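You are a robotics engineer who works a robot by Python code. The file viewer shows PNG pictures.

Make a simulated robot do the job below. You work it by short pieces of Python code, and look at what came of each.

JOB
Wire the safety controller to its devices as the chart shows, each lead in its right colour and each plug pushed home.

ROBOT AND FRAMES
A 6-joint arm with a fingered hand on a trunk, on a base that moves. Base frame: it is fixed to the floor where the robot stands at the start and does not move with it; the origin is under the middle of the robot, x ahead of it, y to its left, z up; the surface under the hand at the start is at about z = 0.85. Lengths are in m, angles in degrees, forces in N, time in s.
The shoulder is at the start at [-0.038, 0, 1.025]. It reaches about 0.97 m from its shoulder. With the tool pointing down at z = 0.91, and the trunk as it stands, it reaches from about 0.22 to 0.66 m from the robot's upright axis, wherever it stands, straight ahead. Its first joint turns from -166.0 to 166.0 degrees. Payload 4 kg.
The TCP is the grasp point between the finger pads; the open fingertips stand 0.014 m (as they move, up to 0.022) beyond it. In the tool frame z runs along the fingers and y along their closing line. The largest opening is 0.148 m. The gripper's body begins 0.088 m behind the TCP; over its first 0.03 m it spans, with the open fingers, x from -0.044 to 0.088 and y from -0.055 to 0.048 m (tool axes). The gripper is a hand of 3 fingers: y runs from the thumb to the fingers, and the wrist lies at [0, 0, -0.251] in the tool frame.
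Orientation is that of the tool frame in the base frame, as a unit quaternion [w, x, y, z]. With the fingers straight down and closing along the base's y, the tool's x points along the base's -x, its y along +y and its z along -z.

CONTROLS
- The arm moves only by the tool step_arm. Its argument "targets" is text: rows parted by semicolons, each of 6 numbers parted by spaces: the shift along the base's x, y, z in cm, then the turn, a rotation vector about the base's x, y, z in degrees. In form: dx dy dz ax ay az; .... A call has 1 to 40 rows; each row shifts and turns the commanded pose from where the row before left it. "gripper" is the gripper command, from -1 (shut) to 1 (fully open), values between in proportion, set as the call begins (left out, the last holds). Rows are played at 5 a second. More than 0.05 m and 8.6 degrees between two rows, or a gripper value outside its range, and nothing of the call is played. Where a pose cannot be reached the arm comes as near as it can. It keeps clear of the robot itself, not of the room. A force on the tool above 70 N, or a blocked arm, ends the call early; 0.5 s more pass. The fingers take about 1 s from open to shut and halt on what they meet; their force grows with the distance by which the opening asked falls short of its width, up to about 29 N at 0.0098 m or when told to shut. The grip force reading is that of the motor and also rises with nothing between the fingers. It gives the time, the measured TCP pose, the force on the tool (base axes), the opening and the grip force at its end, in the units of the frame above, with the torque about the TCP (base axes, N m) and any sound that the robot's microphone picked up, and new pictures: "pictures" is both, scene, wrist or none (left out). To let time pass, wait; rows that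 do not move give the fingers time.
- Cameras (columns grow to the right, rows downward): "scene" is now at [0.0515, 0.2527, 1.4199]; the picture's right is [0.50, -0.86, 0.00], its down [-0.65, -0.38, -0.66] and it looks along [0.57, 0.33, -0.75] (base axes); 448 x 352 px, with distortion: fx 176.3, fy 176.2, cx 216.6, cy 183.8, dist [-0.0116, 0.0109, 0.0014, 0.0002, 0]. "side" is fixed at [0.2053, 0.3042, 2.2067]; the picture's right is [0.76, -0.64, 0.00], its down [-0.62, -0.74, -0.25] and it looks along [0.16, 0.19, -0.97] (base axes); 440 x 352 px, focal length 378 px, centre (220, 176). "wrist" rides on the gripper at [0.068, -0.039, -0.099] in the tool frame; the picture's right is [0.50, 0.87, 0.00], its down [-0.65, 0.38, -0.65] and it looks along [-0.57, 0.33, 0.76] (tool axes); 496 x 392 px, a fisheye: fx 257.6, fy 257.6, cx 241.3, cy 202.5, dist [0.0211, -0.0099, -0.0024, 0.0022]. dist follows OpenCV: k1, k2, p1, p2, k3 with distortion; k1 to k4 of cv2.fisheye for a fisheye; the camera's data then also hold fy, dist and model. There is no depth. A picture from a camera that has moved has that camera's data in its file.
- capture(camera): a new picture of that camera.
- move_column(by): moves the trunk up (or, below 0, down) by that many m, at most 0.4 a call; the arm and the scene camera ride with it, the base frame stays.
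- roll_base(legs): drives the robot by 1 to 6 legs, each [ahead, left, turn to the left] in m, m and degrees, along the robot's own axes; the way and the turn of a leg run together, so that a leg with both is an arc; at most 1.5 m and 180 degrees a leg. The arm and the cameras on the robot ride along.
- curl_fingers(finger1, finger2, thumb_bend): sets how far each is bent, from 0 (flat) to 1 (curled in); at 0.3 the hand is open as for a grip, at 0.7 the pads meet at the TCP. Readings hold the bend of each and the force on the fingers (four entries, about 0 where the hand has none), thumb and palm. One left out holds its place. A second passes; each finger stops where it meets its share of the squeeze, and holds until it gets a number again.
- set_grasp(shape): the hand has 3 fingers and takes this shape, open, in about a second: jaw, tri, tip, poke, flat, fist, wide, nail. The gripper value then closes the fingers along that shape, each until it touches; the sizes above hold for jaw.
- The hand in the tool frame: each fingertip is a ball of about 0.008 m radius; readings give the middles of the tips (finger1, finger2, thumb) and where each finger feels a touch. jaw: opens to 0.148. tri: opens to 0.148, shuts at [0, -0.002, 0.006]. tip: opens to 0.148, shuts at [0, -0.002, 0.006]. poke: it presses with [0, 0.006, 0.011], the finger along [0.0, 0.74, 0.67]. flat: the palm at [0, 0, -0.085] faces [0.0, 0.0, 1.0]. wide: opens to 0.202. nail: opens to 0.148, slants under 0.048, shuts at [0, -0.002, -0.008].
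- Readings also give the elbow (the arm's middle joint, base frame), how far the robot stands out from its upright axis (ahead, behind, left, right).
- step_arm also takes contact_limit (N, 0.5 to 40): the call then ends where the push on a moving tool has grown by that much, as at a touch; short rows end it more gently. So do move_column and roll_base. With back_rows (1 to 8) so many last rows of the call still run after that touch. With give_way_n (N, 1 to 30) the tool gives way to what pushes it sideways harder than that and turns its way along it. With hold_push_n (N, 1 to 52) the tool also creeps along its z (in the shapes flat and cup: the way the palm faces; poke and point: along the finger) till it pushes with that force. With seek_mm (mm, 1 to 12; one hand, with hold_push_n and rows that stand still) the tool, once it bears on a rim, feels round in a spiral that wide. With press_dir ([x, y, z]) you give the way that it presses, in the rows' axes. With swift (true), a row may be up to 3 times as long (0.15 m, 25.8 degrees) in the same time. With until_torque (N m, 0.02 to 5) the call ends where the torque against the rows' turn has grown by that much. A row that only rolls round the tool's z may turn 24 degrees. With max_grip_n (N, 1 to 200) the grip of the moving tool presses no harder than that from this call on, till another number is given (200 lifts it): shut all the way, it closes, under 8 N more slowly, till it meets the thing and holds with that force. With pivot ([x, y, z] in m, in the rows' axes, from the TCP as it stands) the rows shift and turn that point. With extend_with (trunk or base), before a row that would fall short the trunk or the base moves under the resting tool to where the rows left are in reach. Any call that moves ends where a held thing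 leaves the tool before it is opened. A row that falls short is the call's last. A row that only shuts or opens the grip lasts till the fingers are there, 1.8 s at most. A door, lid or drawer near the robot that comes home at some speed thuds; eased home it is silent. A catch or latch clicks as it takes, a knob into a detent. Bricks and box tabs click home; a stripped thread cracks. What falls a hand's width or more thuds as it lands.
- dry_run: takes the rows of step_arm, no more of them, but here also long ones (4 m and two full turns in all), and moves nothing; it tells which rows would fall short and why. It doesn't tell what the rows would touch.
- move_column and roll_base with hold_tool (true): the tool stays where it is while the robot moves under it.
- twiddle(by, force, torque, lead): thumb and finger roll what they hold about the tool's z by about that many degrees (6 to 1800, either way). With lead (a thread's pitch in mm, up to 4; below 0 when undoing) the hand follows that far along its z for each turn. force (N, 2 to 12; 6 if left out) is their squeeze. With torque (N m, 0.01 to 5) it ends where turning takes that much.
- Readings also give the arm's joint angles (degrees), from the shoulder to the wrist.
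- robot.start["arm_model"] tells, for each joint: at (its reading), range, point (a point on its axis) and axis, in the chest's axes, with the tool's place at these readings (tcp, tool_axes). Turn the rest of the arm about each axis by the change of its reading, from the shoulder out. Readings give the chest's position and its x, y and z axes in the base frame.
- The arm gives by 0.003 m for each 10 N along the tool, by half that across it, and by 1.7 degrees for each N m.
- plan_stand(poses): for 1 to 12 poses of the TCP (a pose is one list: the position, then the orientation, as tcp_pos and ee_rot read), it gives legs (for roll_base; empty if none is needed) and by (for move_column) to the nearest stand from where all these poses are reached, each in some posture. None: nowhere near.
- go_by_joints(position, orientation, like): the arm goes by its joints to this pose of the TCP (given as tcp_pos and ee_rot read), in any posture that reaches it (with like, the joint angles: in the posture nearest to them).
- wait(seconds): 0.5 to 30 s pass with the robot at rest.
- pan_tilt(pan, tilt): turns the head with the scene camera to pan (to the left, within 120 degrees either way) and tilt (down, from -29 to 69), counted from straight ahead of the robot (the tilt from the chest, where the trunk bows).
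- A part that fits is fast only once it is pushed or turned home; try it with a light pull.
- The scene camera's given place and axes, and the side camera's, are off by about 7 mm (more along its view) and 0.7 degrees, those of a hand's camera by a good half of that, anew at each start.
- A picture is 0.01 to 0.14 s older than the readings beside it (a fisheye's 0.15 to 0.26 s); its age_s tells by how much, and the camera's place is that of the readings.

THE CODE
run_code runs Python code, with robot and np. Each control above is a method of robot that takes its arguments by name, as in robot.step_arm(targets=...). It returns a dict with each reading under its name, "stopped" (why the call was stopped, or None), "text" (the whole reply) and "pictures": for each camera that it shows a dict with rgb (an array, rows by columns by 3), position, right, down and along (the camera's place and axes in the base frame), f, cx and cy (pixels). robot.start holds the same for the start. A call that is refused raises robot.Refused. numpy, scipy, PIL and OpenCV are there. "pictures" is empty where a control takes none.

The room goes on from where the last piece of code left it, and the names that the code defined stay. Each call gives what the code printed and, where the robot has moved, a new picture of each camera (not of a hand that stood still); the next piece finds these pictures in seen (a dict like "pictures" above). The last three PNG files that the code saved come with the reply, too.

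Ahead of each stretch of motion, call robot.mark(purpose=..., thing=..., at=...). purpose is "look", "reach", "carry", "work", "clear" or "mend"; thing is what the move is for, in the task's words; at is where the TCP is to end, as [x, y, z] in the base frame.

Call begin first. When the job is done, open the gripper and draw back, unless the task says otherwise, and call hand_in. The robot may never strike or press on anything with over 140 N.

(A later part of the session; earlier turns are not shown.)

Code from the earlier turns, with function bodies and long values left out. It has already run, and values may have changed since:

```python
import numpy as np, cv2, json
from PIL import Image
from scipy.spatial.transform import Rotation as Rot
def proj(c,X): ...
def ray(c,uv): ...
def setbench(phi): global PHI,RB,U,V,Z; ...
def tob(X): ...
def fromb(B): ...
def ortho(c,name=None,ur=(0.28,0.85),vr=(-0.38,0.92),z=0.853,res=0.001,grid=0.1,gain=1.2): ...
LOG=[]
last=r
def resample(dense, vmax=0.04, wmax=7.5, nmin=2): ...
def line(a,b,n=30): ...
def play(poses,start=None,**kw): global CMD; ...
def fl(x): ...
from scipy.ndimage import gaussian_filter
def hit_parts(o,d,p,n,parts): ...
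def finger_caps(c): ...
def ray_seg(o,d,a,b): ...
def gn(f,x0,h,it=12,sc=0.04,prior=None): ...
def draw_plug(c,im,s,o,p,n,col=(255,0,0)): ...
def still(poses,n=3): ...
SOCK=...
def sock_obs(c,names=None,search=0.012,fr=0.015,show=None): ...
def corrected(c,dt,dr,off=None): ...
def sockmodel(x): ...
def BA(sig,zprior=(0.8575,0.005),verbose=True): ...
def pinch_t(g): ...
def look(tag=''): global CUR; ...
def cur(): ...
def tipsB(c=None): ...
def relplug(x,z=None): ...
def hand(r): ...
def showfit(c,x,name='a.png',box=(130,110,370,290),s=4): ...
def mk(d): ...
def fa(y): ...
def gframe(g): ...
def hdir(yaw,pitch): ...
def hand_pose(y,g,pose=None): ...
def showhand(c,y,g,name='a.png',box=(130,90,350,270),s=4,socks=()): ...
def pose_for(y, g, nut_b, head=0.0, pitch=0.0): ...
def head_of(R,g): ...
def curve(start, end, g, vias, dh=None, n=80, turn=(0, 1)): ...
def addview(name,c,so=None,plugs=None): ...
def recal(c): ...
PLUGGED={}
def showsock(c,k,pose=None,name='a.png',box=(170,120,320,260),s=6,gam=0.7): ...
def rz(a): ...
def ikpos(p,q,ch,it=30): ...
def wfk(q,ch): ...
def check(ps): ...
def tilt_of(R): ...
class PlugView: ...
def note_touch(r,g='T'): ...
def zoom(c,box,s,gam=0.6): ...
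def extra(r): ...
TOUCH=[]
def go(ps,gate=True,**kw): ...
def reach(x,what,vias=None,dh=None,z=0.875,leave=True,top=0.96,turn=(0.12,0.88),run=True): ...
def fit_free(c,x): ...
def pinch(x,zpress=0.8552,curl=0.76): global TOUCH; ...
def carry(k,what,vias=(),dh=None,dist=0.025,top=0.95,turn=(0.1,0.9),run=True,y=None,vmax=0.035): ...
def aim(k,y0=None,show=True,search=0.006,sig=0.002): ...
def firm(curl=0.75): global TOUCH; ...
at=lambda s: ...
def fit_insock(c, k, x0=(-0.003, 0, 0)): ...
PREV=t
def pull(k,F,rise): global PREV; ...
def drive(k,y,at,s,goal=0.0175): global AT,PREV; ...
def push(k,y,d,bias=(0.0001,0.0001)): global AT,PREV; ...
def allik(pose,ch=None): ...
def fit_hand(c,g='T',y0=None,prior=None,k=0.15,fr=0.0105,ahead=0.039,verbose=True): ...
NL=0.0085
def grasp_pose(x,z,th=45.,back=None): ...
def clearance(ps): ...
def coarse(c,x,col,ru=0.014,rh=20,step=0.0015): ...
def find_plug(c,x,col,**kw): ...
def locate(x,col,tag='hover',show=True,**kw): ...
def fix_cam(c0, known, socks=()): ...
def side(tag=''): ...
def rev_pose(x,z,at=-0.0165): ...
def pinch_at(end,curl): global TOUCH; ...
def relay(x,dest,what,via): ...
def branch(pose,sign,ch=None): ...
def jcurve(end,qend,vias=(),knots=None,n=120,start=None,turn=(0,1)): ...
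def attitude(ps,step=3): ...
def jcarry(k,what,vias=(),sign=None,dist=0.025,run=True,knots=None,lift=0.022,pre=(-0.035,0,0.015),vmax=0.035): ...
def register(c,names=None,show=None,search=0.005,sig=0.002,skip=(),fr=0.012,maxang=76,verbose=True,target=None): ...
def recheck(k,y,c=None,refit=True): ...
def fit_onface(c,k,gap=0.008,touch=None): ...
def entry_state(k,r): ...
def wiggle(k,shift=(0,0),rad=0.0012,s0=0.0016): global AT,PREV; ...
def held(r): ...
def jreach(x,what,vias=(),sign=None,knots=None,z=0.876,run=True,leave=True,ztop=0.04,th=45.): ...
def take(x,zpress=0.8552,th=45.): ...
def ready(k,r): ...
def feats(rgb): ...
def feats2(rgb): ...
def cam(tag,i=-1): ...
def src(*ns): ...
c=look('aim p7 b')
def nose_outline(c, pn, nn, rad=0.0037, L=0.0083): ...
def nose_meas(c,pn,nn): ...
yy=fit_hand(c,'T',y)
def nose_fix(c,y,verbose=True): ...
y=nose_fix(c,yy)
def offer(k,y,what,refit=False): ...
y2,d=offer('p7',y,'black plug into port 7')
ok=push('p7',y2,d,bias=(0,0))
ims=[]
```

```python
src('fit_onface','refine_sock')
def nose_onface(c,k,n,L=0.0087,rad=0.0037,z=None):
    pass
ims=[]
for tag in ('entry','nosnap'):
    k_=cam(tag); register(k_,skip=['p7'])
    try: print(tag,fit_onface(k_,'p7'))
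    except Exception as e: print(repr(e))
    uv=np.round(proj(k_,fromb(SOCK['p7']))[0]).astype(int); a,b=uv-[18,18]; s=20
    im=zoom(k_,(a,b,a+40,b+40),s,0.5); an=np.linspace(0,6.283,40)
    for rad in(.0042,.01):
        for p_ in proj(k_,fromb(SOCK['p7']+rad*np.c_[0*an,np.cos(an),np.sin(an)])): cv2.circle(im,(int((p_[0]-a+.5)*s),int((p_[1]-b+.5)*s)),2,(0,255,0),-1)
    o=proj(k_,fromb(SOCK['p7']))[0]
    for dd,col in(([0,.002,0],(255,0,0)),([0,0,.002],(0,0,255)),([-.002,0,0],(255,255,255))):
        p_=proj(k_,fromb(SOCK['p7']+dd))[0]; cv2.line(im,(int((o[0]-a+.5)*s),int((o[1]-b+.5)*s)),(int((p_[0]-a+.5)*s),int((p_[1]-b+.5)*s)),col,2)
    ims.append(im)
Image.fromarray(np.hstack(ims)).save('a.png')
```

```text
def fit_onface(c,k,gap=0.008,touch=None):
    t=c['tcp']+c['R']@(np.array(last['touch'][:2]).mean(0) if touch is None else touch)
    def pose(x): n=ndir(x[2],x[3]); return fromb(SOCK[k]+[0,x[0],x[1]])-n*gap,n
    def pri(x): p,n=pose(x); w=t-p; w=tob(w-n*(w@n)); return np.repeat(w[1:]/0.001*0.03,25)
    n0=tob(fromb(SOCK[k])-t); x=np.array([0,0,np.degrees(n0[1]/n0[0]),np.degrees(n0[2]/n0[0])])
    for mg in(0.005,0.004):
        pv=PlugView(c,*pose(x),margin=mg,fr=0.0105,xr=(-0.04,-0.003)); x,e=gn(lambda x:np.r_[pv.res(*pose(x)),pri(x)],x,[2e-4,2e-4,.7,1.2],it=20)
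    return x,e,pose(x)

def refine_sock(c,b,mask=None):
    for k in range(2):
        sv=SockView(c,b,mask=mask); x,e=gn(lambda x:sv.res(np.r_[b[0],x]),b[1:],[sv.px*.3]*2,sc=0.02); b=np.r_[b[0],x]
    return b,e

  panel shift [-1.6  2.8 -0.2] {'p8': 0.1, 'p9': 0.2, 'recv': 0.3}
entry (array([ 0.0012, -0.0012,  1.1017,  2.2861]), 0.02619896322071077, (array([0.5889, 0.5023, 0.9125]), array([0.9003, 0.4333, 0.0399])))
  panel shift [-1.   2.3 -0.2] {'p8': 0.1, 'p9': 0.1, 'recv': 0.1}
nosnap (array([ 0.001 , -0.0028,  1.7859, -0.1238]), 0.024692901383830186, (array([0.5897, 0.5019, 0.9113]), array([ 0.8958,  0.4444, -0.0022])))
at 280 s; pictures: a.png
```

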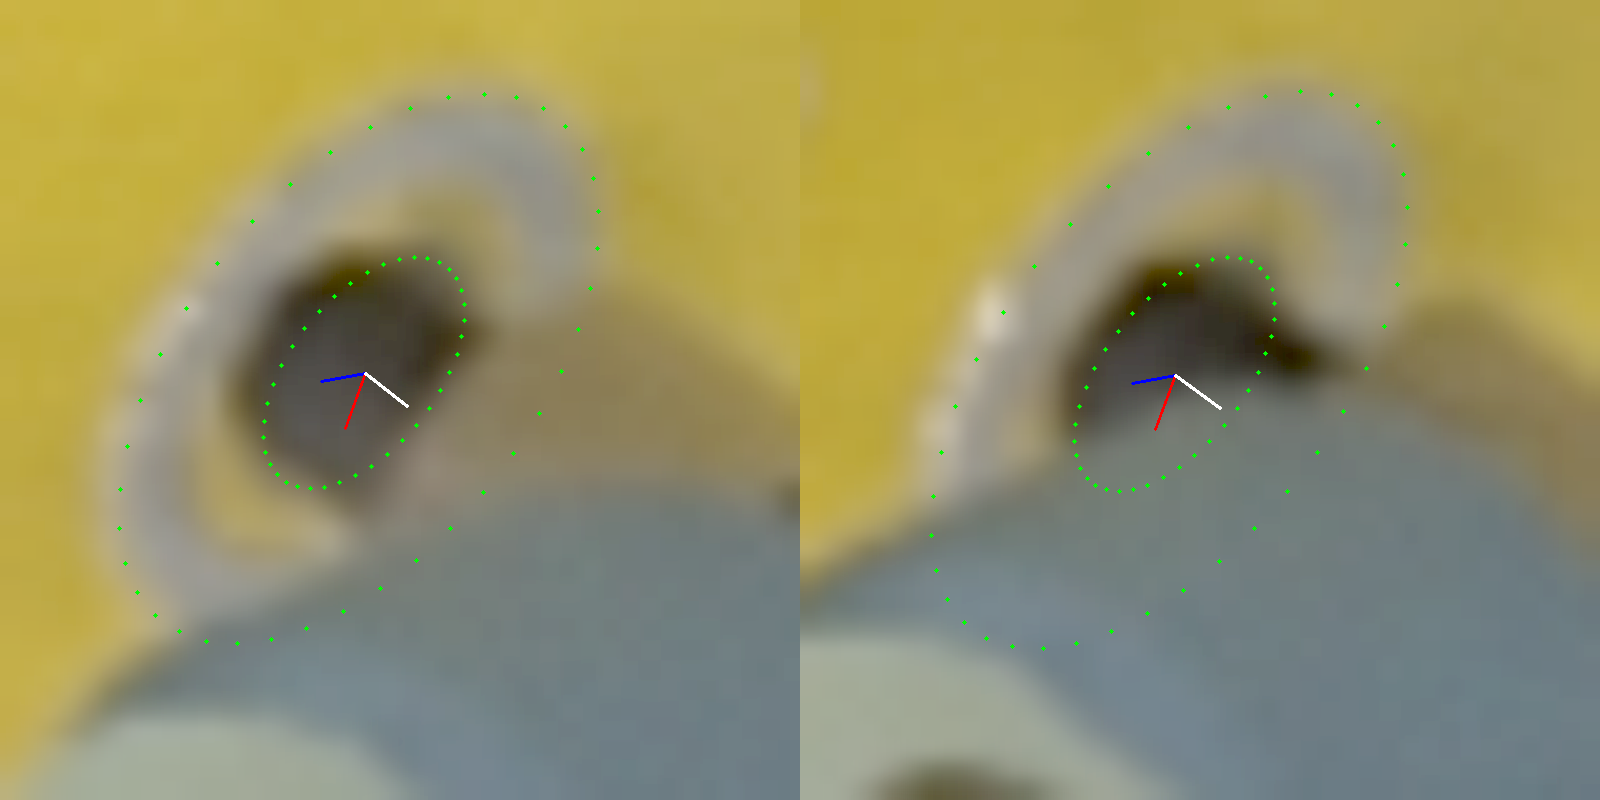

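```python
NPARTS=[(0,0.0086,0.0037,0.0037),(-0.0103,0,0.0071,0.0071),(-0.0337,-0.0103,0.0071,0.0071)]
class NoseView:
    def __init__(s,c,b,rad=0.0125,ss=4,fr=0.0098):
        s.ss=ss; o=np.array(c['position']); s.ow=o; s.o=tob(o); an=np.linspace(0,6.28,16)
        uv=proj(c,fromb(b+(rad+0.006)*np.c_[0*an,np.cos(an),np.sin(an)])); x0,y0=np.floor(uv.min(0)-2).astype(int); x1,y1=np.ceil(uv.max(0)+6).astype(int); s.h,s.w=y1-y0,x1-x0; s.box=(x0,y0,x1,y1)
        gx,gy=np.meshgrid(x0+(np.arange(s.w*ss)+.5)/ss-.5,y0+(np.arange(s.h*ss)+.5)/ss-.5); s.dw=ray(c,np.c_[gx.ravel(),gy.ravel()]); s.d=tob(s.dw)
        gx,gy=np.meshgrid(np.arange(x0,x1),np.arange(y0,y1)); dw=ray(c,np.c_[gx.ravel(),gy.ravel()]); d=tob(dw)
        X=s.o+d*((b[0]-s.o[0])/d[:,0])[:,None]; m=(np.linalg.norm(X-b,axis=1)<rad)|(ray_seg(o,dw,fromb(b),fromb(b-[0.007,0,0]))[0]<0.0062)
        for a,bb in finger_caps(c): m&=ray_seg(o,dw,a,bb)[0]>fr
        s.m=m; s.im=c['rgb'][y0:y1,x0:x1]; s.F=np.sqrt(s.im.reshape(-1,3)[m]/255.)*0.5; s.px=np.linalg.norm(b-s.o)/c['f']
    def layers(s,b,p,n,rh=0.0042,r0=0.0068,r1=0.0098):
        def rad(u): X=s.o+s.d*((u-s.o[0])/s.d[:,0])[:,None]; return np.hypot(X[:,1]-b[1],X[:,2]-b[2])
        ra=rad(b[0]); rb=rad(b[0]-0.0005); e=s.px/s.ss; st=lambda x:np.clip(x/e+.5,0,1)
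        ring=st(rb-r0)*st(r1-rb); hole=st(rh-ra)*(1-ring); gap=st(r0+0.001-rb)*(1-ring)*(1-hole)
        lab,t=hit_parts(s.ow,s.dw,p,n,NPARTS); front_=(s.o[0]+s.d[:,0]*t<b[0])&(lab>0); nose=(front_&(lab==1))*1.; nut=(front_&(lab>1))*1.; bg=1-nose-nut
        return [hole*bg,gap*bg,ring*bg,nose,nut]
    def res(s,b,p,n,full=False):
        A=np.array([gaussian_filter(a.reshape(s.h,s.ss,s.w,s.ss).mean((1,3)),0.8).ravel() for a in s.layers(b,p,n)]).T; A=np.c_[A,1-A.sum(1)]; Am=A[s.m]
        # weak prior: hole and nose are dark
        C0=np.full((6,3),0.3); C0[0]=0.14; C0[3]=0.17; lam=np.diag([2,.001,.001,2,.001,.001])
        C=np.linalg.solve(Am.T@Am+lam,Am.T@s.F+lam@C0)
        if full: return np.clip((A@C*2)**2*255,0,255).reshape(s.h,s.w,3).astype(np.uint8),C
        return (Am@C-s.F).ravel()
def nose_on(c,k,gap=0.0086,touch=None,x0=(0,0),free_gap=False,ring_sig=0.0008):
    t=c['tcp']+c['R']@(np.mean(TOUCH,0) if touch is None else touch); nv=NoseView(c,SOCK[k])
    def pose(x):
        b=SOCK[k]+[0,x[0],x[1]]; g_=gap+(x[4] if free_gap else 0); tip=fromb(b+[0,x[2],x[3]]); n=tip-t; n/=np.linalg.norm(n); return b,tip-n*g_,n
    f=lambda x:np.r_[nv.res(*pose(x)),np.repeat(x[:2]/ring_sig*0.004,9)]
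    x,e=gn(f,[0,0,*x0]+[0]*free_gap,[1.5e-4]*(4+free_gap),it=20,sc=0.02); return x,e,nv,pose(x)
def shownose(c,nv,po,s=14):
    x0,y0,x1,y1=nv.box; a=np.array(Image.fromarray(nv.im).resize((nv.w*s,nv.h*s),Image.BICUBIC)); m,C=nv.res(*po,full=True); m=np.where(nv.m.reshape(nv.h,nv.w,1),m,nv.im); b=np.array(Image.fromarray(m).resize((nv.w*s,nv.h*s),Image.BICUBIC))
    return np.clip(255*(np.vstack([a,b])/255.)**0.6*1.15,0,255).astype(np.uint8)
ims=[]
for tag in ('entry','nosnap'):
    k_=cam(tag); register(k_,skip=['p7'],verbose=False); best=[]
    for gp in (0.0086,0.007,0.0055,0.004):
        x_,e,nv,po=nose_on(k_,'p7',gp,touch=np.mean(last['touch'][:2],0) if tag=='nosnap' else None); print(tag,gp,(x_*1e3).round(2),'e %.4f'%e,tob(po[2]).round(2)); best.append((e,nv,po))
    e,nv,po=min(best,key=lambda a:a[0]); ims.append(shownose(k_,nv,po))
h=min(i.shape[0] for i in ims); Image.fromarray(np.hstack([i[:h] for i in ims])).save('a.png')
```

```text
entry 0.0086 [-0.38  0.95 -1.02  1.36] e 0.0217 [ 1. -0. -0.]
entry 0.007 [-0.7   1.34  1.57 -3.06] e 0.0227 [ 0.99  0.05 -0.09]
entry 0.0055 [-0.66  1.28  2.77 -5.48] e 0.0232 [ 0.99  0.07 -0.15]
entry 0.004 [-0.57  1.07  4.15 -6.67] e 0.0252 [ 0.98  0.11 -0.17]
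nosnap 0.0086 [-0.6   1.08 -0.75  1.45] e 0.0271 [ 0.99 -0.03  0.12]
nosnap 0.007 [-0.79  1.28  1.76 -3.26] e 0.0271 [1.   0.03 0.01]
nosnap 0.0055 [-0.81  1.22  3.06 -5.9 ] e 0.0280 [ 1.    0.06 -0.05]
nosnap 0.004 [-0.58  1.13  3.98 -0.12] e 0.0267 [0.99 0.09 0.09]
at 280 s; pictures: a.png
```

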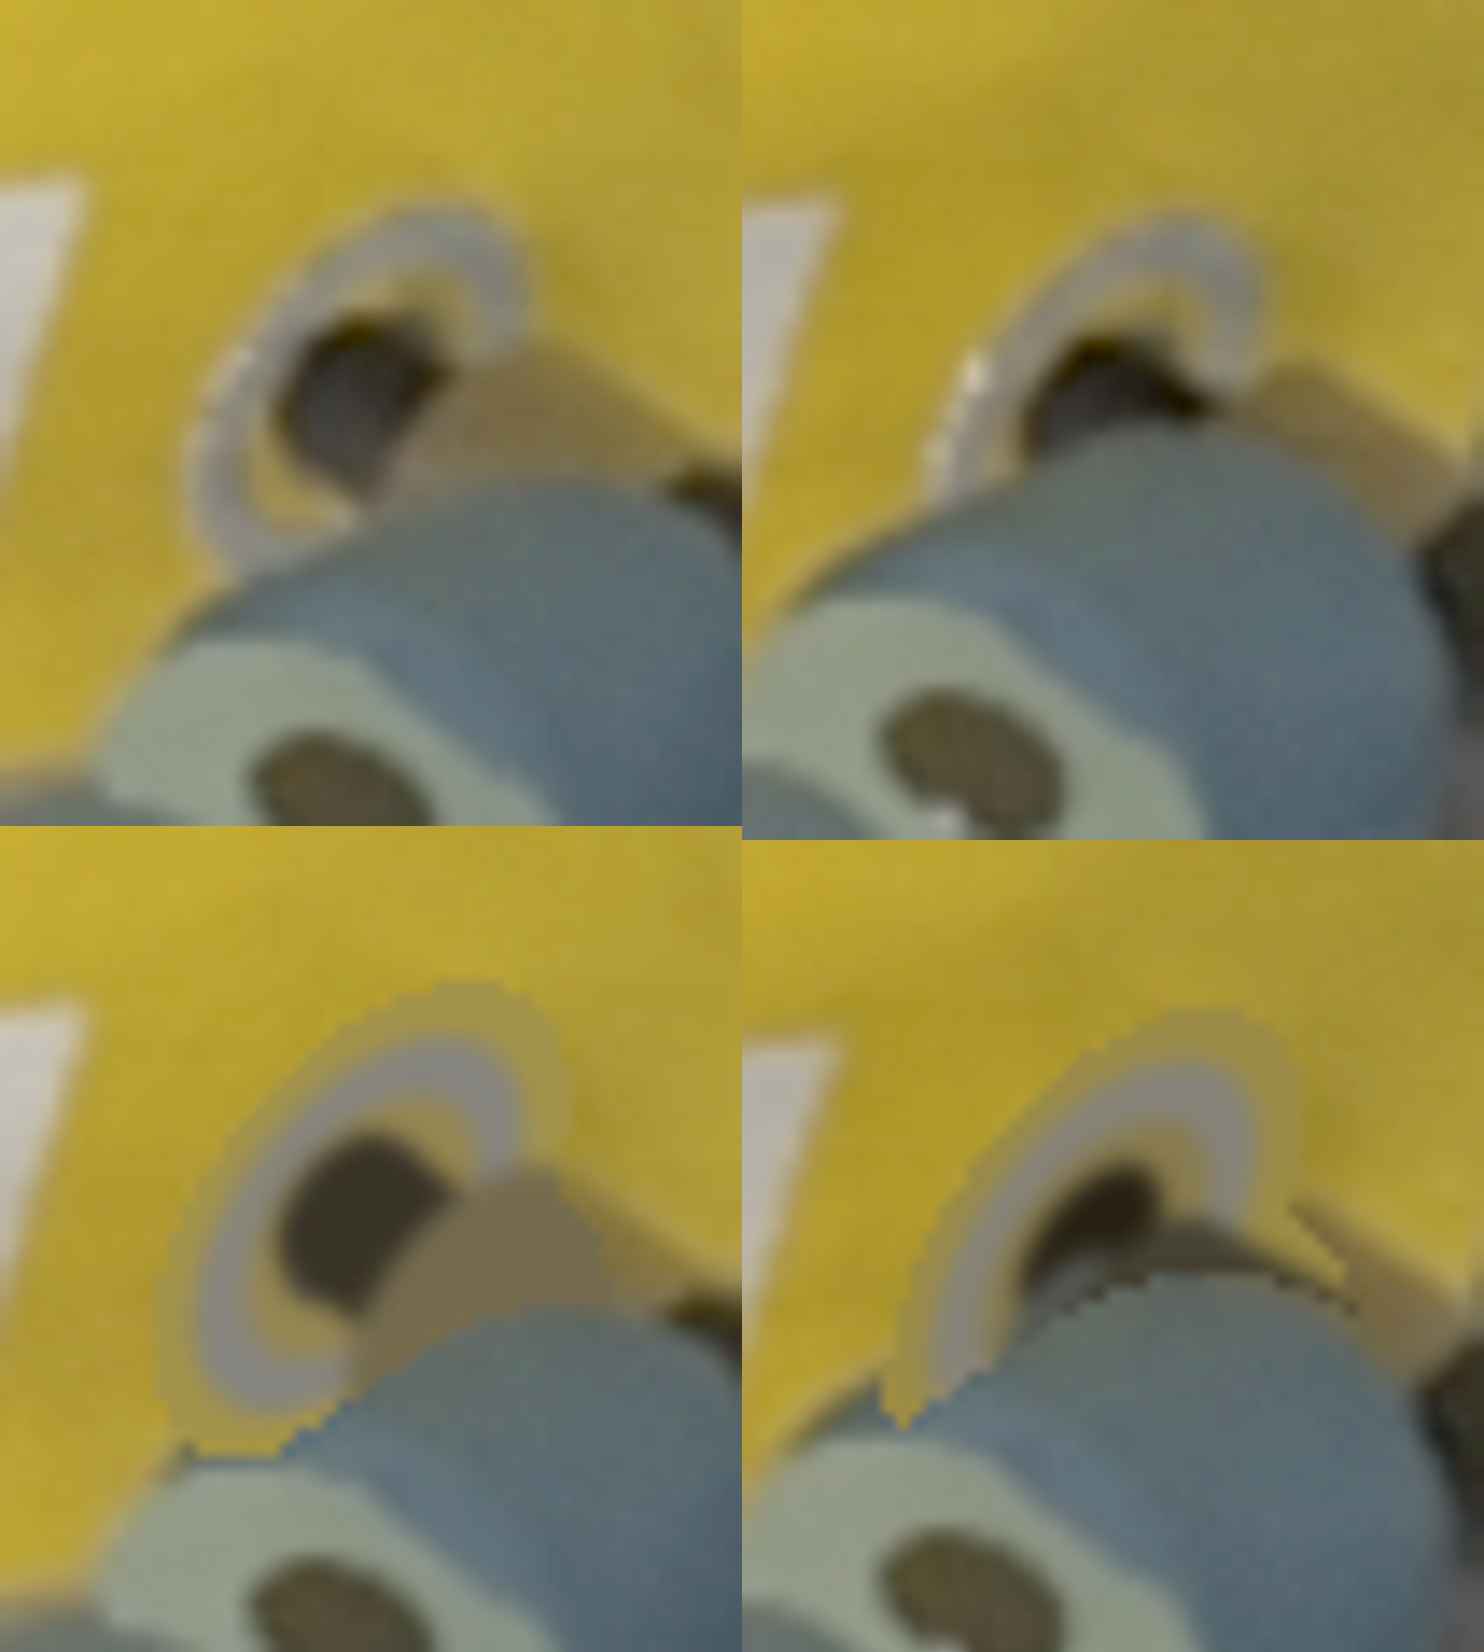

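```python
def _res(s,b,p,n,full=False):
    A=np.array([gaussian_filter(a.reshape(s.h,s.ss,s.w,s.ss).mean((1,3)),0.8).ravel() for a in s.layers(b,p,n)]).T; A=np.c_[A,1-A.sum(1)]; Am=A[s.m]
    C0=np.full((6,3),0.3); C0[0]=0.14; C0[3]=0.17; lam=np.diag([2,.001,.001,2,.001,.001]); w=np.ones(len(Am))
    for it in range(3):
        C=np.linalg.solve((Am*w[:,None]).T@Am+lam,(Am*w[:,None]).T@s.F+lam@C0); r=Am@C-s.F; w=1/(1+(r**2).sum(1)/0.03**2)
    if full: return np.clip((A@C*2)**2*255,0,255).reshape(s.h,s.w,3).astype(np.uint8),C
    return r.ravel()
NoseView.res=_res
def rcost(r): return float(np.mean(np.sqrt(1+(r/0.02)**2)-1))
def nose_in(c,k,touch=None,g0=0.005,x0=(0,0)):
    t=c['tcp']+c['R']@(np.mean(TOUCH,0) if touch is None else touch); nv=NoseView(c,SOCK[k])
    def pose(x):
        b=SOCK[k]+[0,x[0],x[1]]; tip=fromb(b); n=tip-t; n/=np.linalg.norm(n); return b,tip-n*x[2],n
    x,e=gn(lambda x:np.r_[nv.res(*pose(x)),np.repeat(x[:2]/0.0008*0.004,9)],[*x0,g0],[1.5e-4]*3,it=20,sc=0.02); return x,e,nv,pose(x)
def judge(c,k,touch=None,show=True):
    xa,_,nv,pa=nose_on(c,k,touch=touch); xb,_,_,pb=nose_in(c,k,touch=touch,x0=xa[:2]); ea,eb=rcost(nv.res(*pa)),rcost(nv.res(*pb))
    print('  on rim: ring',(xa[:2]*1e3).round(1),'nose off',(xa[2:]*1e3).round(2),'cost %.3f'%ea,'| in hole: gap %.1f cost %.3f'%(xb[2]*1e3,eb))
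    if show: Image.fromarray(np.hstack([shownose(c,nv,pa,8),shownose(c,nv,pb,8)])).save('a.png')
    return xa[2:],xb[2],ea,eb
at=AT[0]
robot.mark(purpose="mend",thing="black plug into port 7",at=fl(at(0.0015)[0]))
ps=[at(s) for s in(0.014,0.009,0.005,0.002,0.002,0.002,0.002)]
r=play(ps,start=PREV); PREV=ps[-1]; AT=(at,0.002); hand(r); TOUCH=[]; note_touch(r); print(tob(r['mean force']))
c=look('light'); register(c,skip=['p7']); print(judge(c,'p7'))
```

```text
t 282.0 stop None tcpB [0.7029 0.206  0.9224] F [-2.4 -0.5 -0.6] J [-18.0, 22.2, 99.6, 119.7, -23.1, 77.5]
  off [ 0.9 -3.2  0.8] mm [ 0.14  0.02 -0.02] deg
open 0.0075 grip 9.5 bend [0.72, 0.7, 0.63] ff [10.1, 9.5, 0.0, 0.1, 0.0, 0.0] tips [[0.0068, 0.0003, 0.0019], [-0.0089, 0.0027, 0.0049], [-0.0001, -0.0216, 0.0062]] touch [[0.0038, 0.0, 0.0092], [-0.006, 0.0006, 0.0104], None] tq [0.01, 0.06, -0.02]
[-2.7897  0.0564 -1.12  ]
  panel shift [-2.4  2.7 -0. ] {'p8': 0.1, 'p9': 0.0, 'recv': 0.4}
  on rim: ring [-0.5  0.8] nose off [-0.83  1.73] cost 0.367 | in hole: gap 8.0 cost 0.398
(array([-0.0008,  0.0017]), np.float64(0.00796073782200005), 0.3672324864307393, 0.3977210284428959)
at 283 s; pictures: scene, wrist, side, a.png
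```

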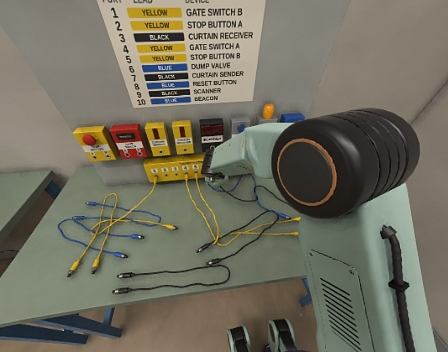

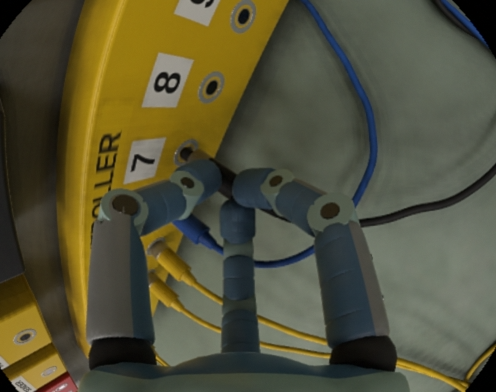

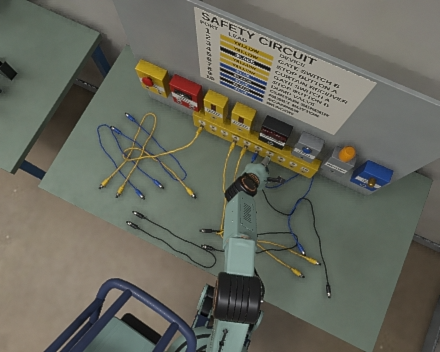

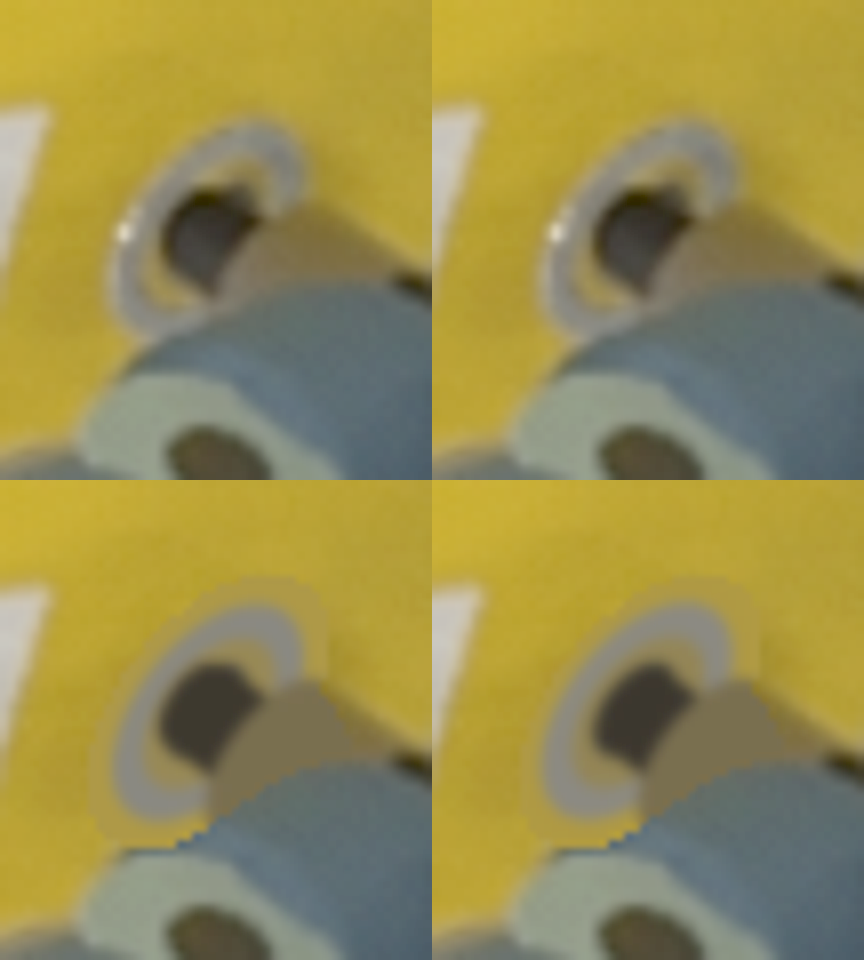

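```python
def reenter(k,off,s1=0.005):
    global PREV,AT
    at0=AT[0]; sh=fromb([0,-off[0],-off[1]]); at=lambda s:(at0(s)[0]+sh,at0(s)[1])
    ps=([at0(0.002)] if AT[1]>0.003 else [])+[at0(-0.0012),at(-0.0012),at(-0.0005),at(0.001),at(0.003)]+[at(s1)]*4
    r=play(ps,start=PREV); PREV=ps[-1]; AT=(at,s1); print('  force',tob(r['mean force']).round(1),r['finger forces'][:2])
    c=look('entry'); register(c,skip=[k],verbose=False); return judge(c,k,touch=np.mean(r['touch'][:2],0))
res=reenter('p7',(-0.0008,0.0016))
```

```text
t 286.1 stop None tcpB [0.7033 0.2078 0.9212] F [-6.5 -0.1 -0.9] J [-18.0, 22.4, 99.3, 120.1, -23.2, 77.1]
  off [-1.7 -2.2  0.4] mm [-0.05  0.16 -0.1 ] deg
  force [-6.6  0.1 -1.4] [11.9, 10.8]
  on rim: ring [-0.3  0.5] nose off [0.33 2.7 ] cost 0.394 | in hole: gap 7.7 cost 0.474
at 287 s; pictures: scene, wrist, side, a.png
```

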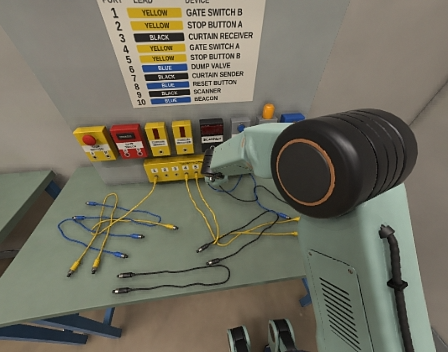

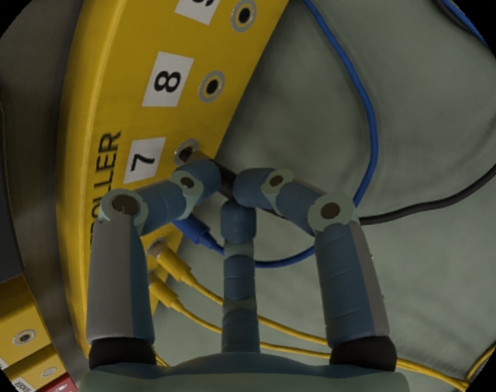

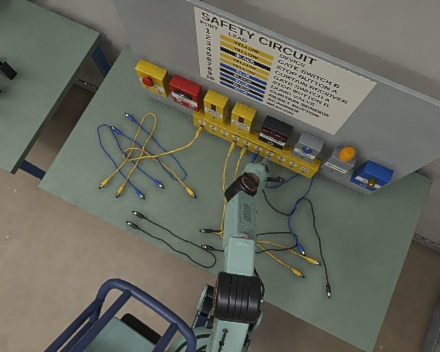

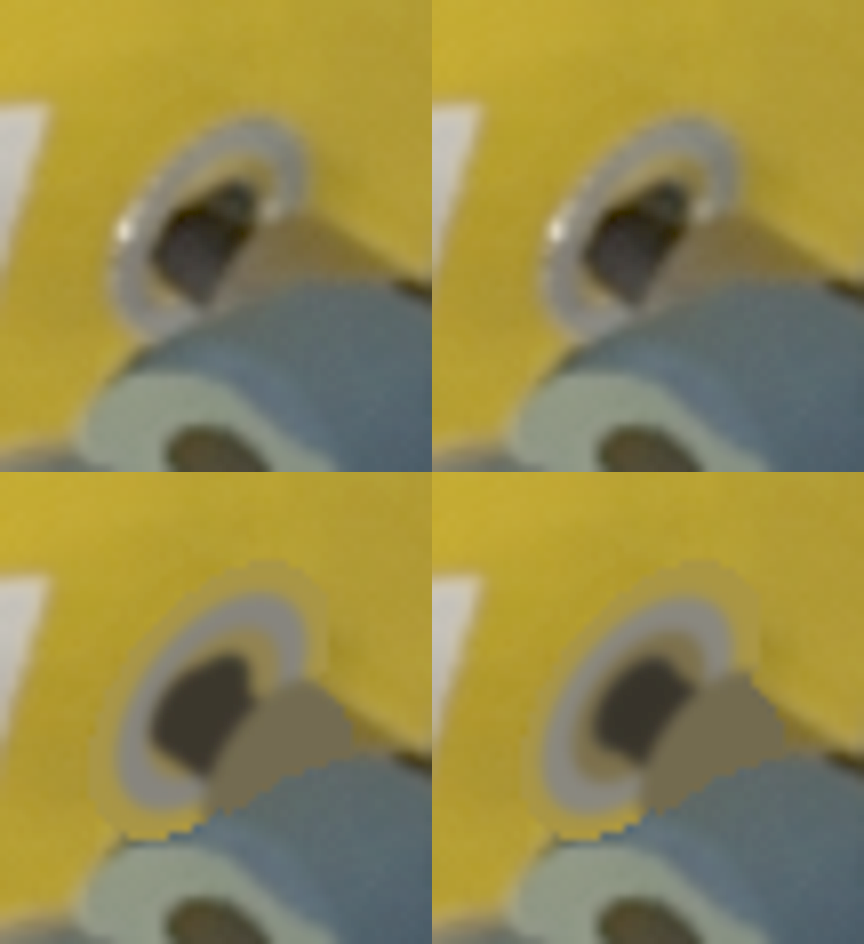

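```python
for tag,i,tt in(('entry',-2,[-0.0003,0.0015,0.0098]),('light',-1,[-0.0011,0.0003,0.0098]),('entry',-1,np.mean(last['touch'][:2],0))):
    k_=cam(tag,i); register(k_,skip=['p7'],verbose=False); xa,_,nv,pa=nose_on(k_,'p7',touch=np.array(tt)); t=k_['tcp']+k_['R']@np.array(tt)
    print(tag,np.round(tt,4),'off',(xa[2:]*1e3).round(1),'dir',tob(pa[2]).round(3),'nut-touch %.1f'%(np.linalg.norm(pa[1]-t)*1e3),'tcp',tob(k_['tcp']).round(4),'sock',SOCK['p7'].round(4),'tips',k_['tips'][:2].mean(0))
hand(last); print(y)
k_=cam('entry'); im=zoom(k_,(160,120,280,240),7,0.7); draw_plug(k_,im,7,(160,120),pa[1],pa[2]); Image.fromarray(im).save('a.png')
```

```text
entry [-0.0003  0.0015  0.0098] off [-1.   1.6] dir [0.999 0.01  0.043] nut-touch 35.2 tcp [0.7038 0.2092 0.9233] sock [0.7525 0.2105 0.914 ] tips [-0.0014  0.0029  0.0039]
light [-0.0011  0.0003  0.0098] off [-0.9  1.7] dir [0.998 0.002 0.063] nut-touch 35.1 tcp [0.7021 0.209  0.9217] sock [0.7518 0.2105 0.9141] tips [-0.0011  0.0015  0.0034]
entry [-0.0009  0.0012  0.01  ] off [0.3 2.7] dir [0.994 0.02  0.104] nut-touch 35.5 tcp [0.7027 0.2087 0.9211] sock [0.7519 0.2095 0.9139] tips [-0.0009  0.0013  0.0036]
open 0.0075 grip 11.7 bend [0.72, 0.7, 0.63] ff [11.9, 10.8, 0.1, 0.0, 0.1, 0.0] tips [[0.0072, -0.0002, 0.0023], [-0.0089, 0.0027, 0.0049], [0.0004, -0.0213, 0.0052]] touch [[0.0047, 0.0011, 0.0104], [-0.0065, 0.0013, 0.0097], None] tq [-0.02, 0.07, 0.0]
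[ 0.0436  0.0077 -0.0027  8.9444  6.0313]
at 287 s; pictures: a.png
```

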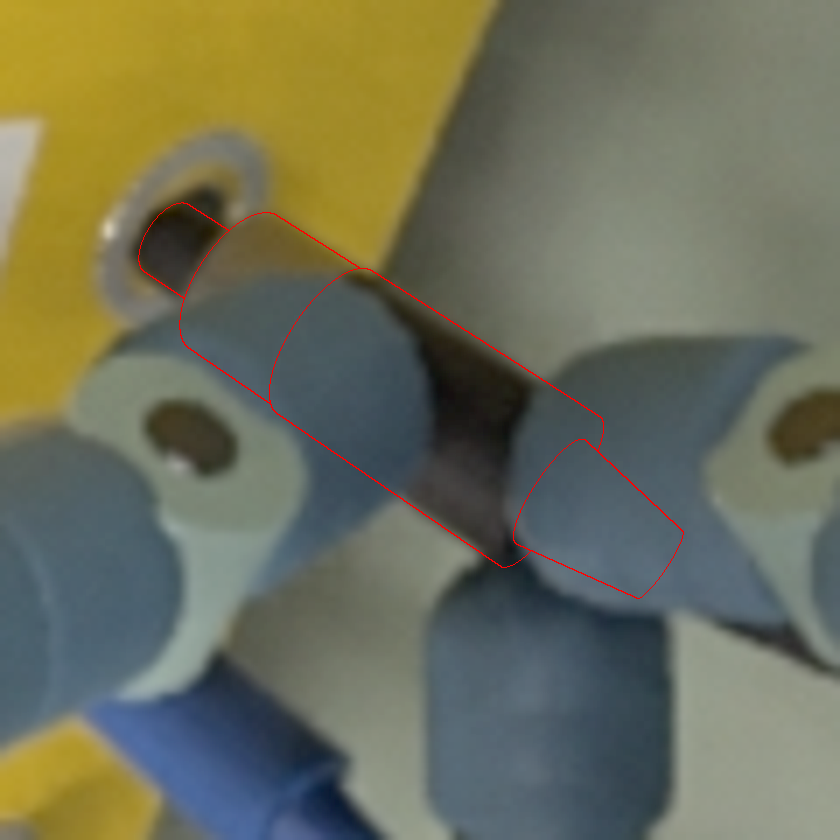

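```python
def reenter(k,off,s1=0.005,level=(0,0)):
    # level: (yaw,pitch) of the plug that is to be taken out, turning about the nose
    global PREV,AT
    at0=AT[0]; sh=fromb([0,-off[0],-off[1]]); p0,R0=at0(0); piv=fromb(SOCK[k]+[0,off[0],off[1]])
    Q=Rot.from_rotvec(-Z*np.radians(level[0])+V*np.radians(level[1])).as_matrix(); p1=piv+Q@(p0-piv)+sh; R1=Q@R0
    at=lambda s:(p1+U*s+Z*0.25*max(0,s-0.001),R1); mid=line(at0(-0.0015),at(-0.0015),3)[1:] if np.abs(level).max()>2 else [at(-0.0012)]
    ps=([at0(0.002)] if AT[1]>0.003 else [])+[at0(-0.0015)]+mid+[at(-0.0008),at(0.001),at(0.003)]+[at(s1)]*4
    r=play(ps,start=PREV); PREV=ps[-1]; AT=(at,s1); print('  force',tob(r['mean force']).round(1),r['finger forces'][:2])
    c=look('entry'); register(c,skip=[k],verbose=False); return judge(c,k,touch=np.mean(r['touch'][:2],0))
print(tob(Rot.from_rotvec(V*np.radians(5)).apply(U)))
res=reenter('p7',(0.0003,0.0026),level=(0,4.5))
```

```text
[ 0.9962 -0.     -0.0872]
t 292.2 stop None tcpB [0.7042 0.2067 0.9225] F [-4.4 -0.4  0.2] J [-17.4, 23.2, 95.2, 134.9, -26.9, 61.6]
  off [-1.3 -2.9  0.2] mm [-0.1   0.03 -0.06] deg
  force [-3.9  0.5 -0.9] [11.0, 10.8]
  on rim: ring [-0.2  0.7] nose off [-0.83  0.12] cost 0.526 | in hole: gap 6.6 cost 0.426
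at 293 s; pictures: scene, wrist, side, a.png
```

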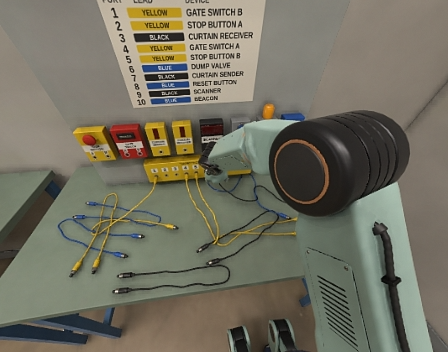

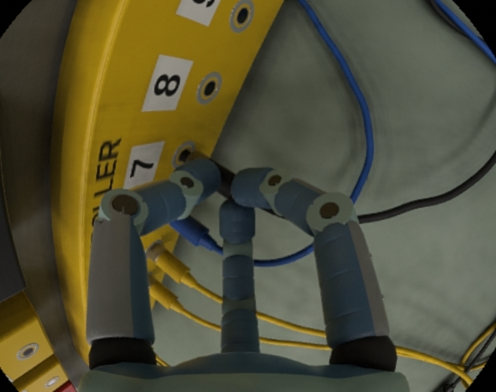

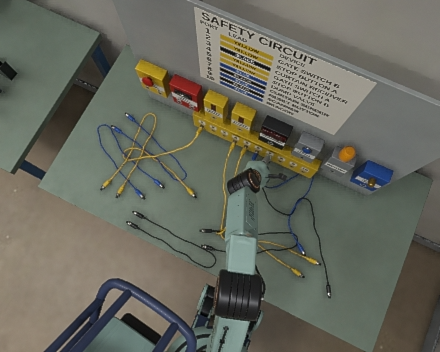

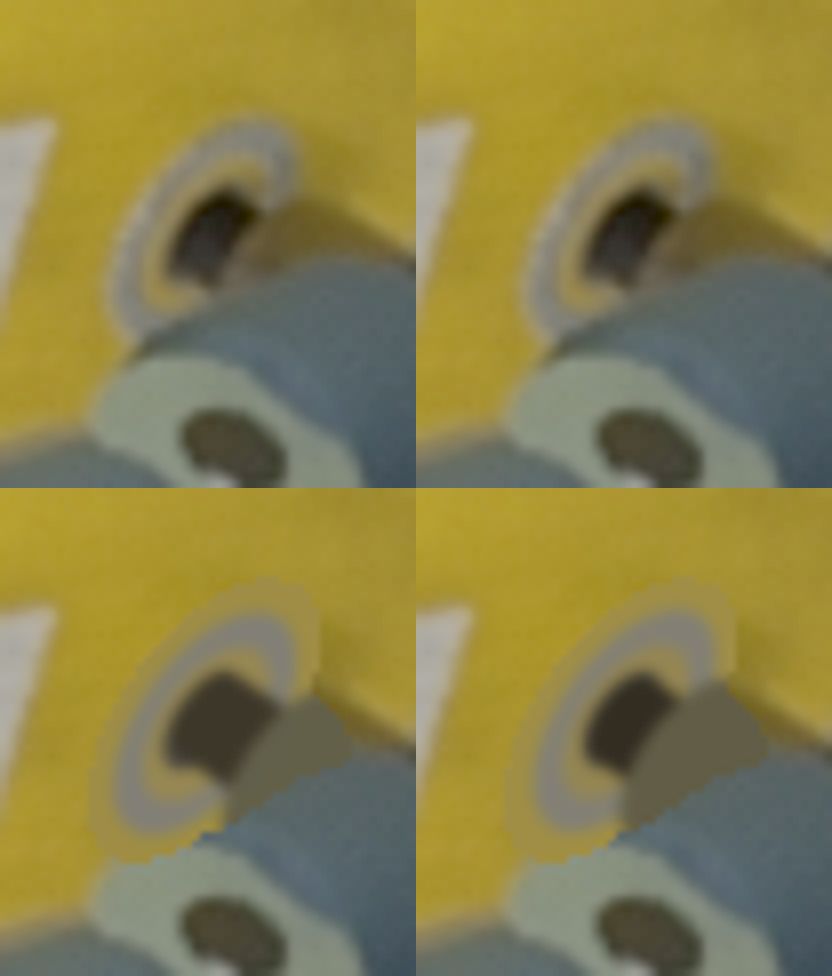

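```python
def gap_of(c,k,r):
    register(c,skip=[k],verbose=False); t=np.mean(r['touch'][:2],0) if r['touch'][0] is not None and r['touch'][1] is not None else np.mean(TOUCH,0)
    best=None
    for g0 in(0.001,0.004):
        xb,_,nv,pb=nose_in(c,k,touch=t,g0=g0); e=rcost(nv.res(*pb))
        if best is None or e<best[0]: best=(e,xb,nv,pb)
    return best
def pull(k,F,rise):
    global PREV
    back=F/1500+0.0028; t=(PREV[0]-U*back-Z*rise,PREV[1]); ps=[(PREV[0]+(t[0]-PREV[0])*a,t[1]) for a in(.35,.7,1,1,1)]
    r=play(ps,start=PREV); PREV=t; Fp=tob(r['ft_force'])[0]*.5+tob(r['mean force'])[0]*.5
    c=look('pull '+k); e,xb,nv,pb=gap_of(c,k,r); print('  pull %.1f N'%Fp,r.get('heard'),'gap %.1f mm'%(xb[2]*1e3),'dir',tob(pb[2]).round(2),'cost %.3f'%e)
    uv=np.round(proj(c,fromb(SOCK[k]))[0]).astype(int); a,b=uv-[24,26]
    Image.fromarray(np.hstack([showsock(c,k,None,None,box=(a,b,a+90,b+90),s=5),zoom(c,(a,b,a+90,b+90),5)])).save('a.png')
    return Fp>1.5 and xb[2]<0.002
robot.mark(purpose="work",thing="black plug into port 7",at=fl(AT[0](0.0175)[0]))
ok=drive('p7',y2,AT[0],AT[1]); print(ok)
if ok: PLUGGED['p7']='kC'
```

```text
t 294.0 stop None tcpB [0.7153 0.2061 0.9258] F [-9.6  0.4  0.2] J [-17.1, 24.3, 92.5, 137.6, -28.0, 58.5]
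  off [-2.6 -3.5  0.4] mm [-0.17  0.16 -0.02] deg
  push 9.6 N snap [12.0, 11.3]
t 295.2 stop None tcpB [0.7106 0.2074 0.9212] F [ 2.3 -0.4 -0.1] J [-17.3, 23.9, 94.3, 134.9, -26.8, 61.5]
  off [ 1.9 -2.3 -0.1] mm [-0.17 -0.13  0.02] deg
  pull 1.5 N None gap 0.7 mm dir [ 1.   -0.    0.07] cost 0.380
True
at 295 s; pictures: scene, wrist, side, a.png
```

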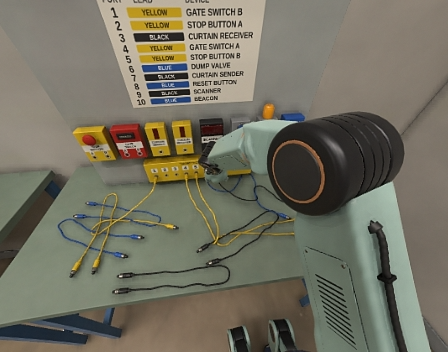

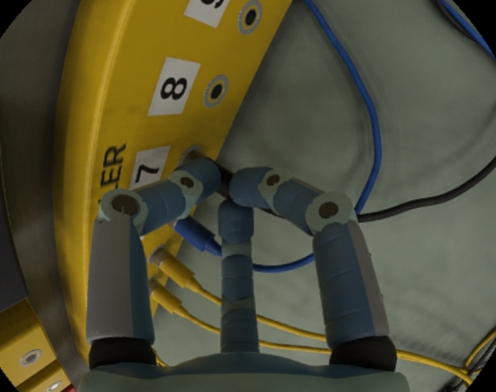

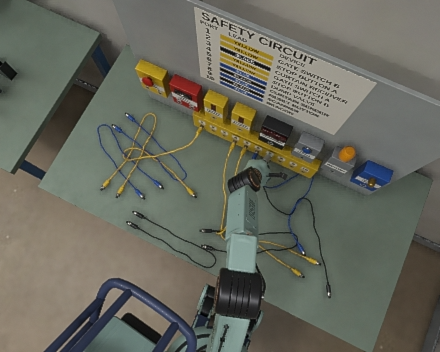

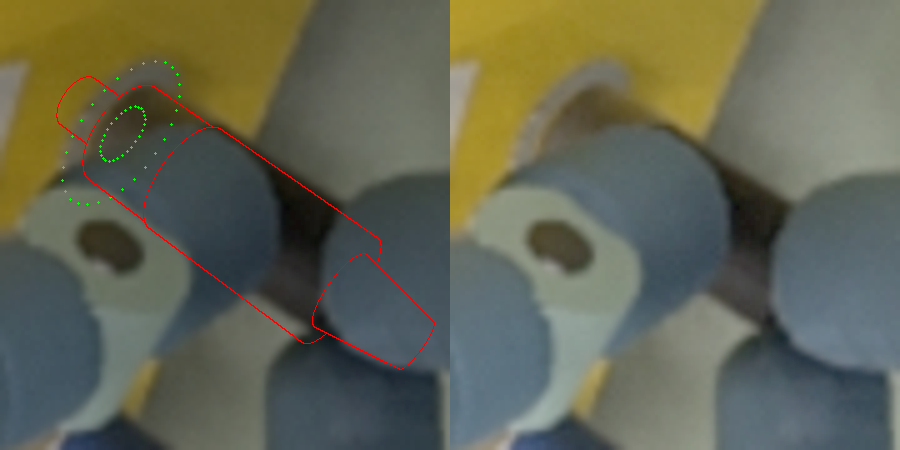

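```python
Dn=side(); im=ortho(Dn,None,z=0.855,gain=1.3,res=0.0008); Image.fromarray(im).save('a.png'); print(im.shape)
print({k:v.round(3).tolist() for k,v in SOCK.items()})
```

```text
(713, 1625, 3)
{'p1': [0.753, 0.472, 0.915], 'p2': [0.753, 0.429, 0.915], 'p3': [0.753, 0.385, 0.915], 'p4': [0.753, 0.341, 0.915], 'p5': [0.753, 0.297, 0.915], 'p6': [0.752, 0.253, 0.915], 'p7': [0.752, 0.209, 0.915], 'p8': [0.752, 0.165, 0.915], 'p9': [0.752, 0.122, 0.915], 'p10': [0.752, 0.078, 0.915], 'stopA': [0.755, 0.675, 1.039], 'stopB': [0.755, 0.626, 1.039], 'gateA': [0.754, 0.553, 1.039], 'gateB': [0.754, 0.505, 1.039], 'send': [0.754, 0.425, 1.039], 'recv': [0.754, 0.331, 1.039], 'scan': [0.753, 0.221, 1.039], 'reset': [0.753, 0.11, 1.039], 'beacon': [0.752, 0.006, 1.039], 'dump': [0.752, -0.099, 1.039]}
at 295 s; pictures: a.png
```

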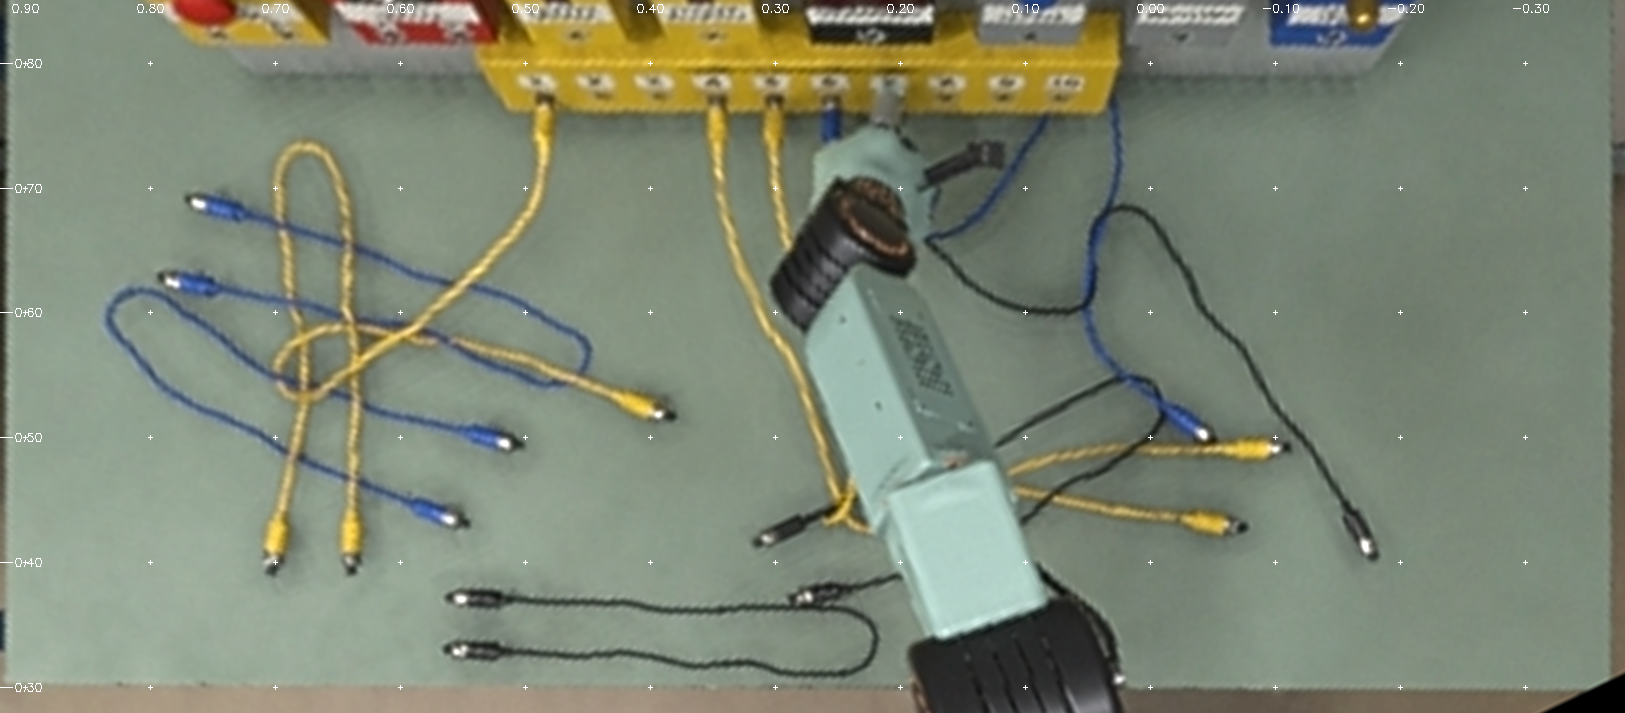

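```python
bs=[]
for c_ in LOG:
    b=tuple(np.round(list(tob([c_['base'][0],c_['base'][1],0])[:2])+[c_['base'][2]],3))
    if not bs or np.abs(np.subtract(b,bs[-1])).max()>0.01: bs.append(b)
print(bs)
Image.fromarray(Dn['rgb']).resize((1320,1056),Image.BICUBIC).save('a.png')
ims=[ortho(Dn,None,ur=(-0.5,0.6),vr=(-0.4,1.3),z=z_,res=0.002,gain=1.3) for z_ in(0.0,0.5)]
Image.fromarray(np.hstack(ims)).save('b.png')
print(robot.start['text'][:1500])
```

```text
[(np.float64(0.005), np.float64(-0.0), np.float64(-0.3)), (np.float64(0.095), np.float64(0.081), np.float64(25.1))]
time: 0.0
tcp_pos: [0.325, 0.2392, 1.163]
ee_rot: [0.0, 0.001, 1.0, 0.0]
ft_force: [0.5, 0.0, 0.3]
torque: [-0.03, 0.01, 0.0]
opening: 0.1481
grip_force: 0.1
shape: jaw
bend: [0.3, 0.3, 0.3]
finger forces: [0.1, 0.0, 0.1, 0.0, 0.0, 0.0]
fingertips: [[0.071, 0.0411, 0.0062], [-0.0717, 0.0416, 0.0062], [-0.0001, -0.0825, 0.0057]]
joint angles: [-40.2, -1.1, 0.0, 85.1, -7.0, 87.7, -50.0]
elbow: [0.0553, 0.0199, 1.3889]
trunk travel left (down, up): [-0.175, 0.142]
robot x, y, heading: [0.0045, 0.0018, -0.3]
stands out: [0.407, 0.313, 0.384, 0.26]
chest position: [-0.0681, -0.0003, 1.0317]
chest axes: [[0.9823, 0.0, -0.1875], [0.0, 1.0, 0.0], [0.1875, 0.0, 0.9823]]
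head pan, tilt: [30.2, 48.5]
at 295 s; pictures: a.png, b.png
```

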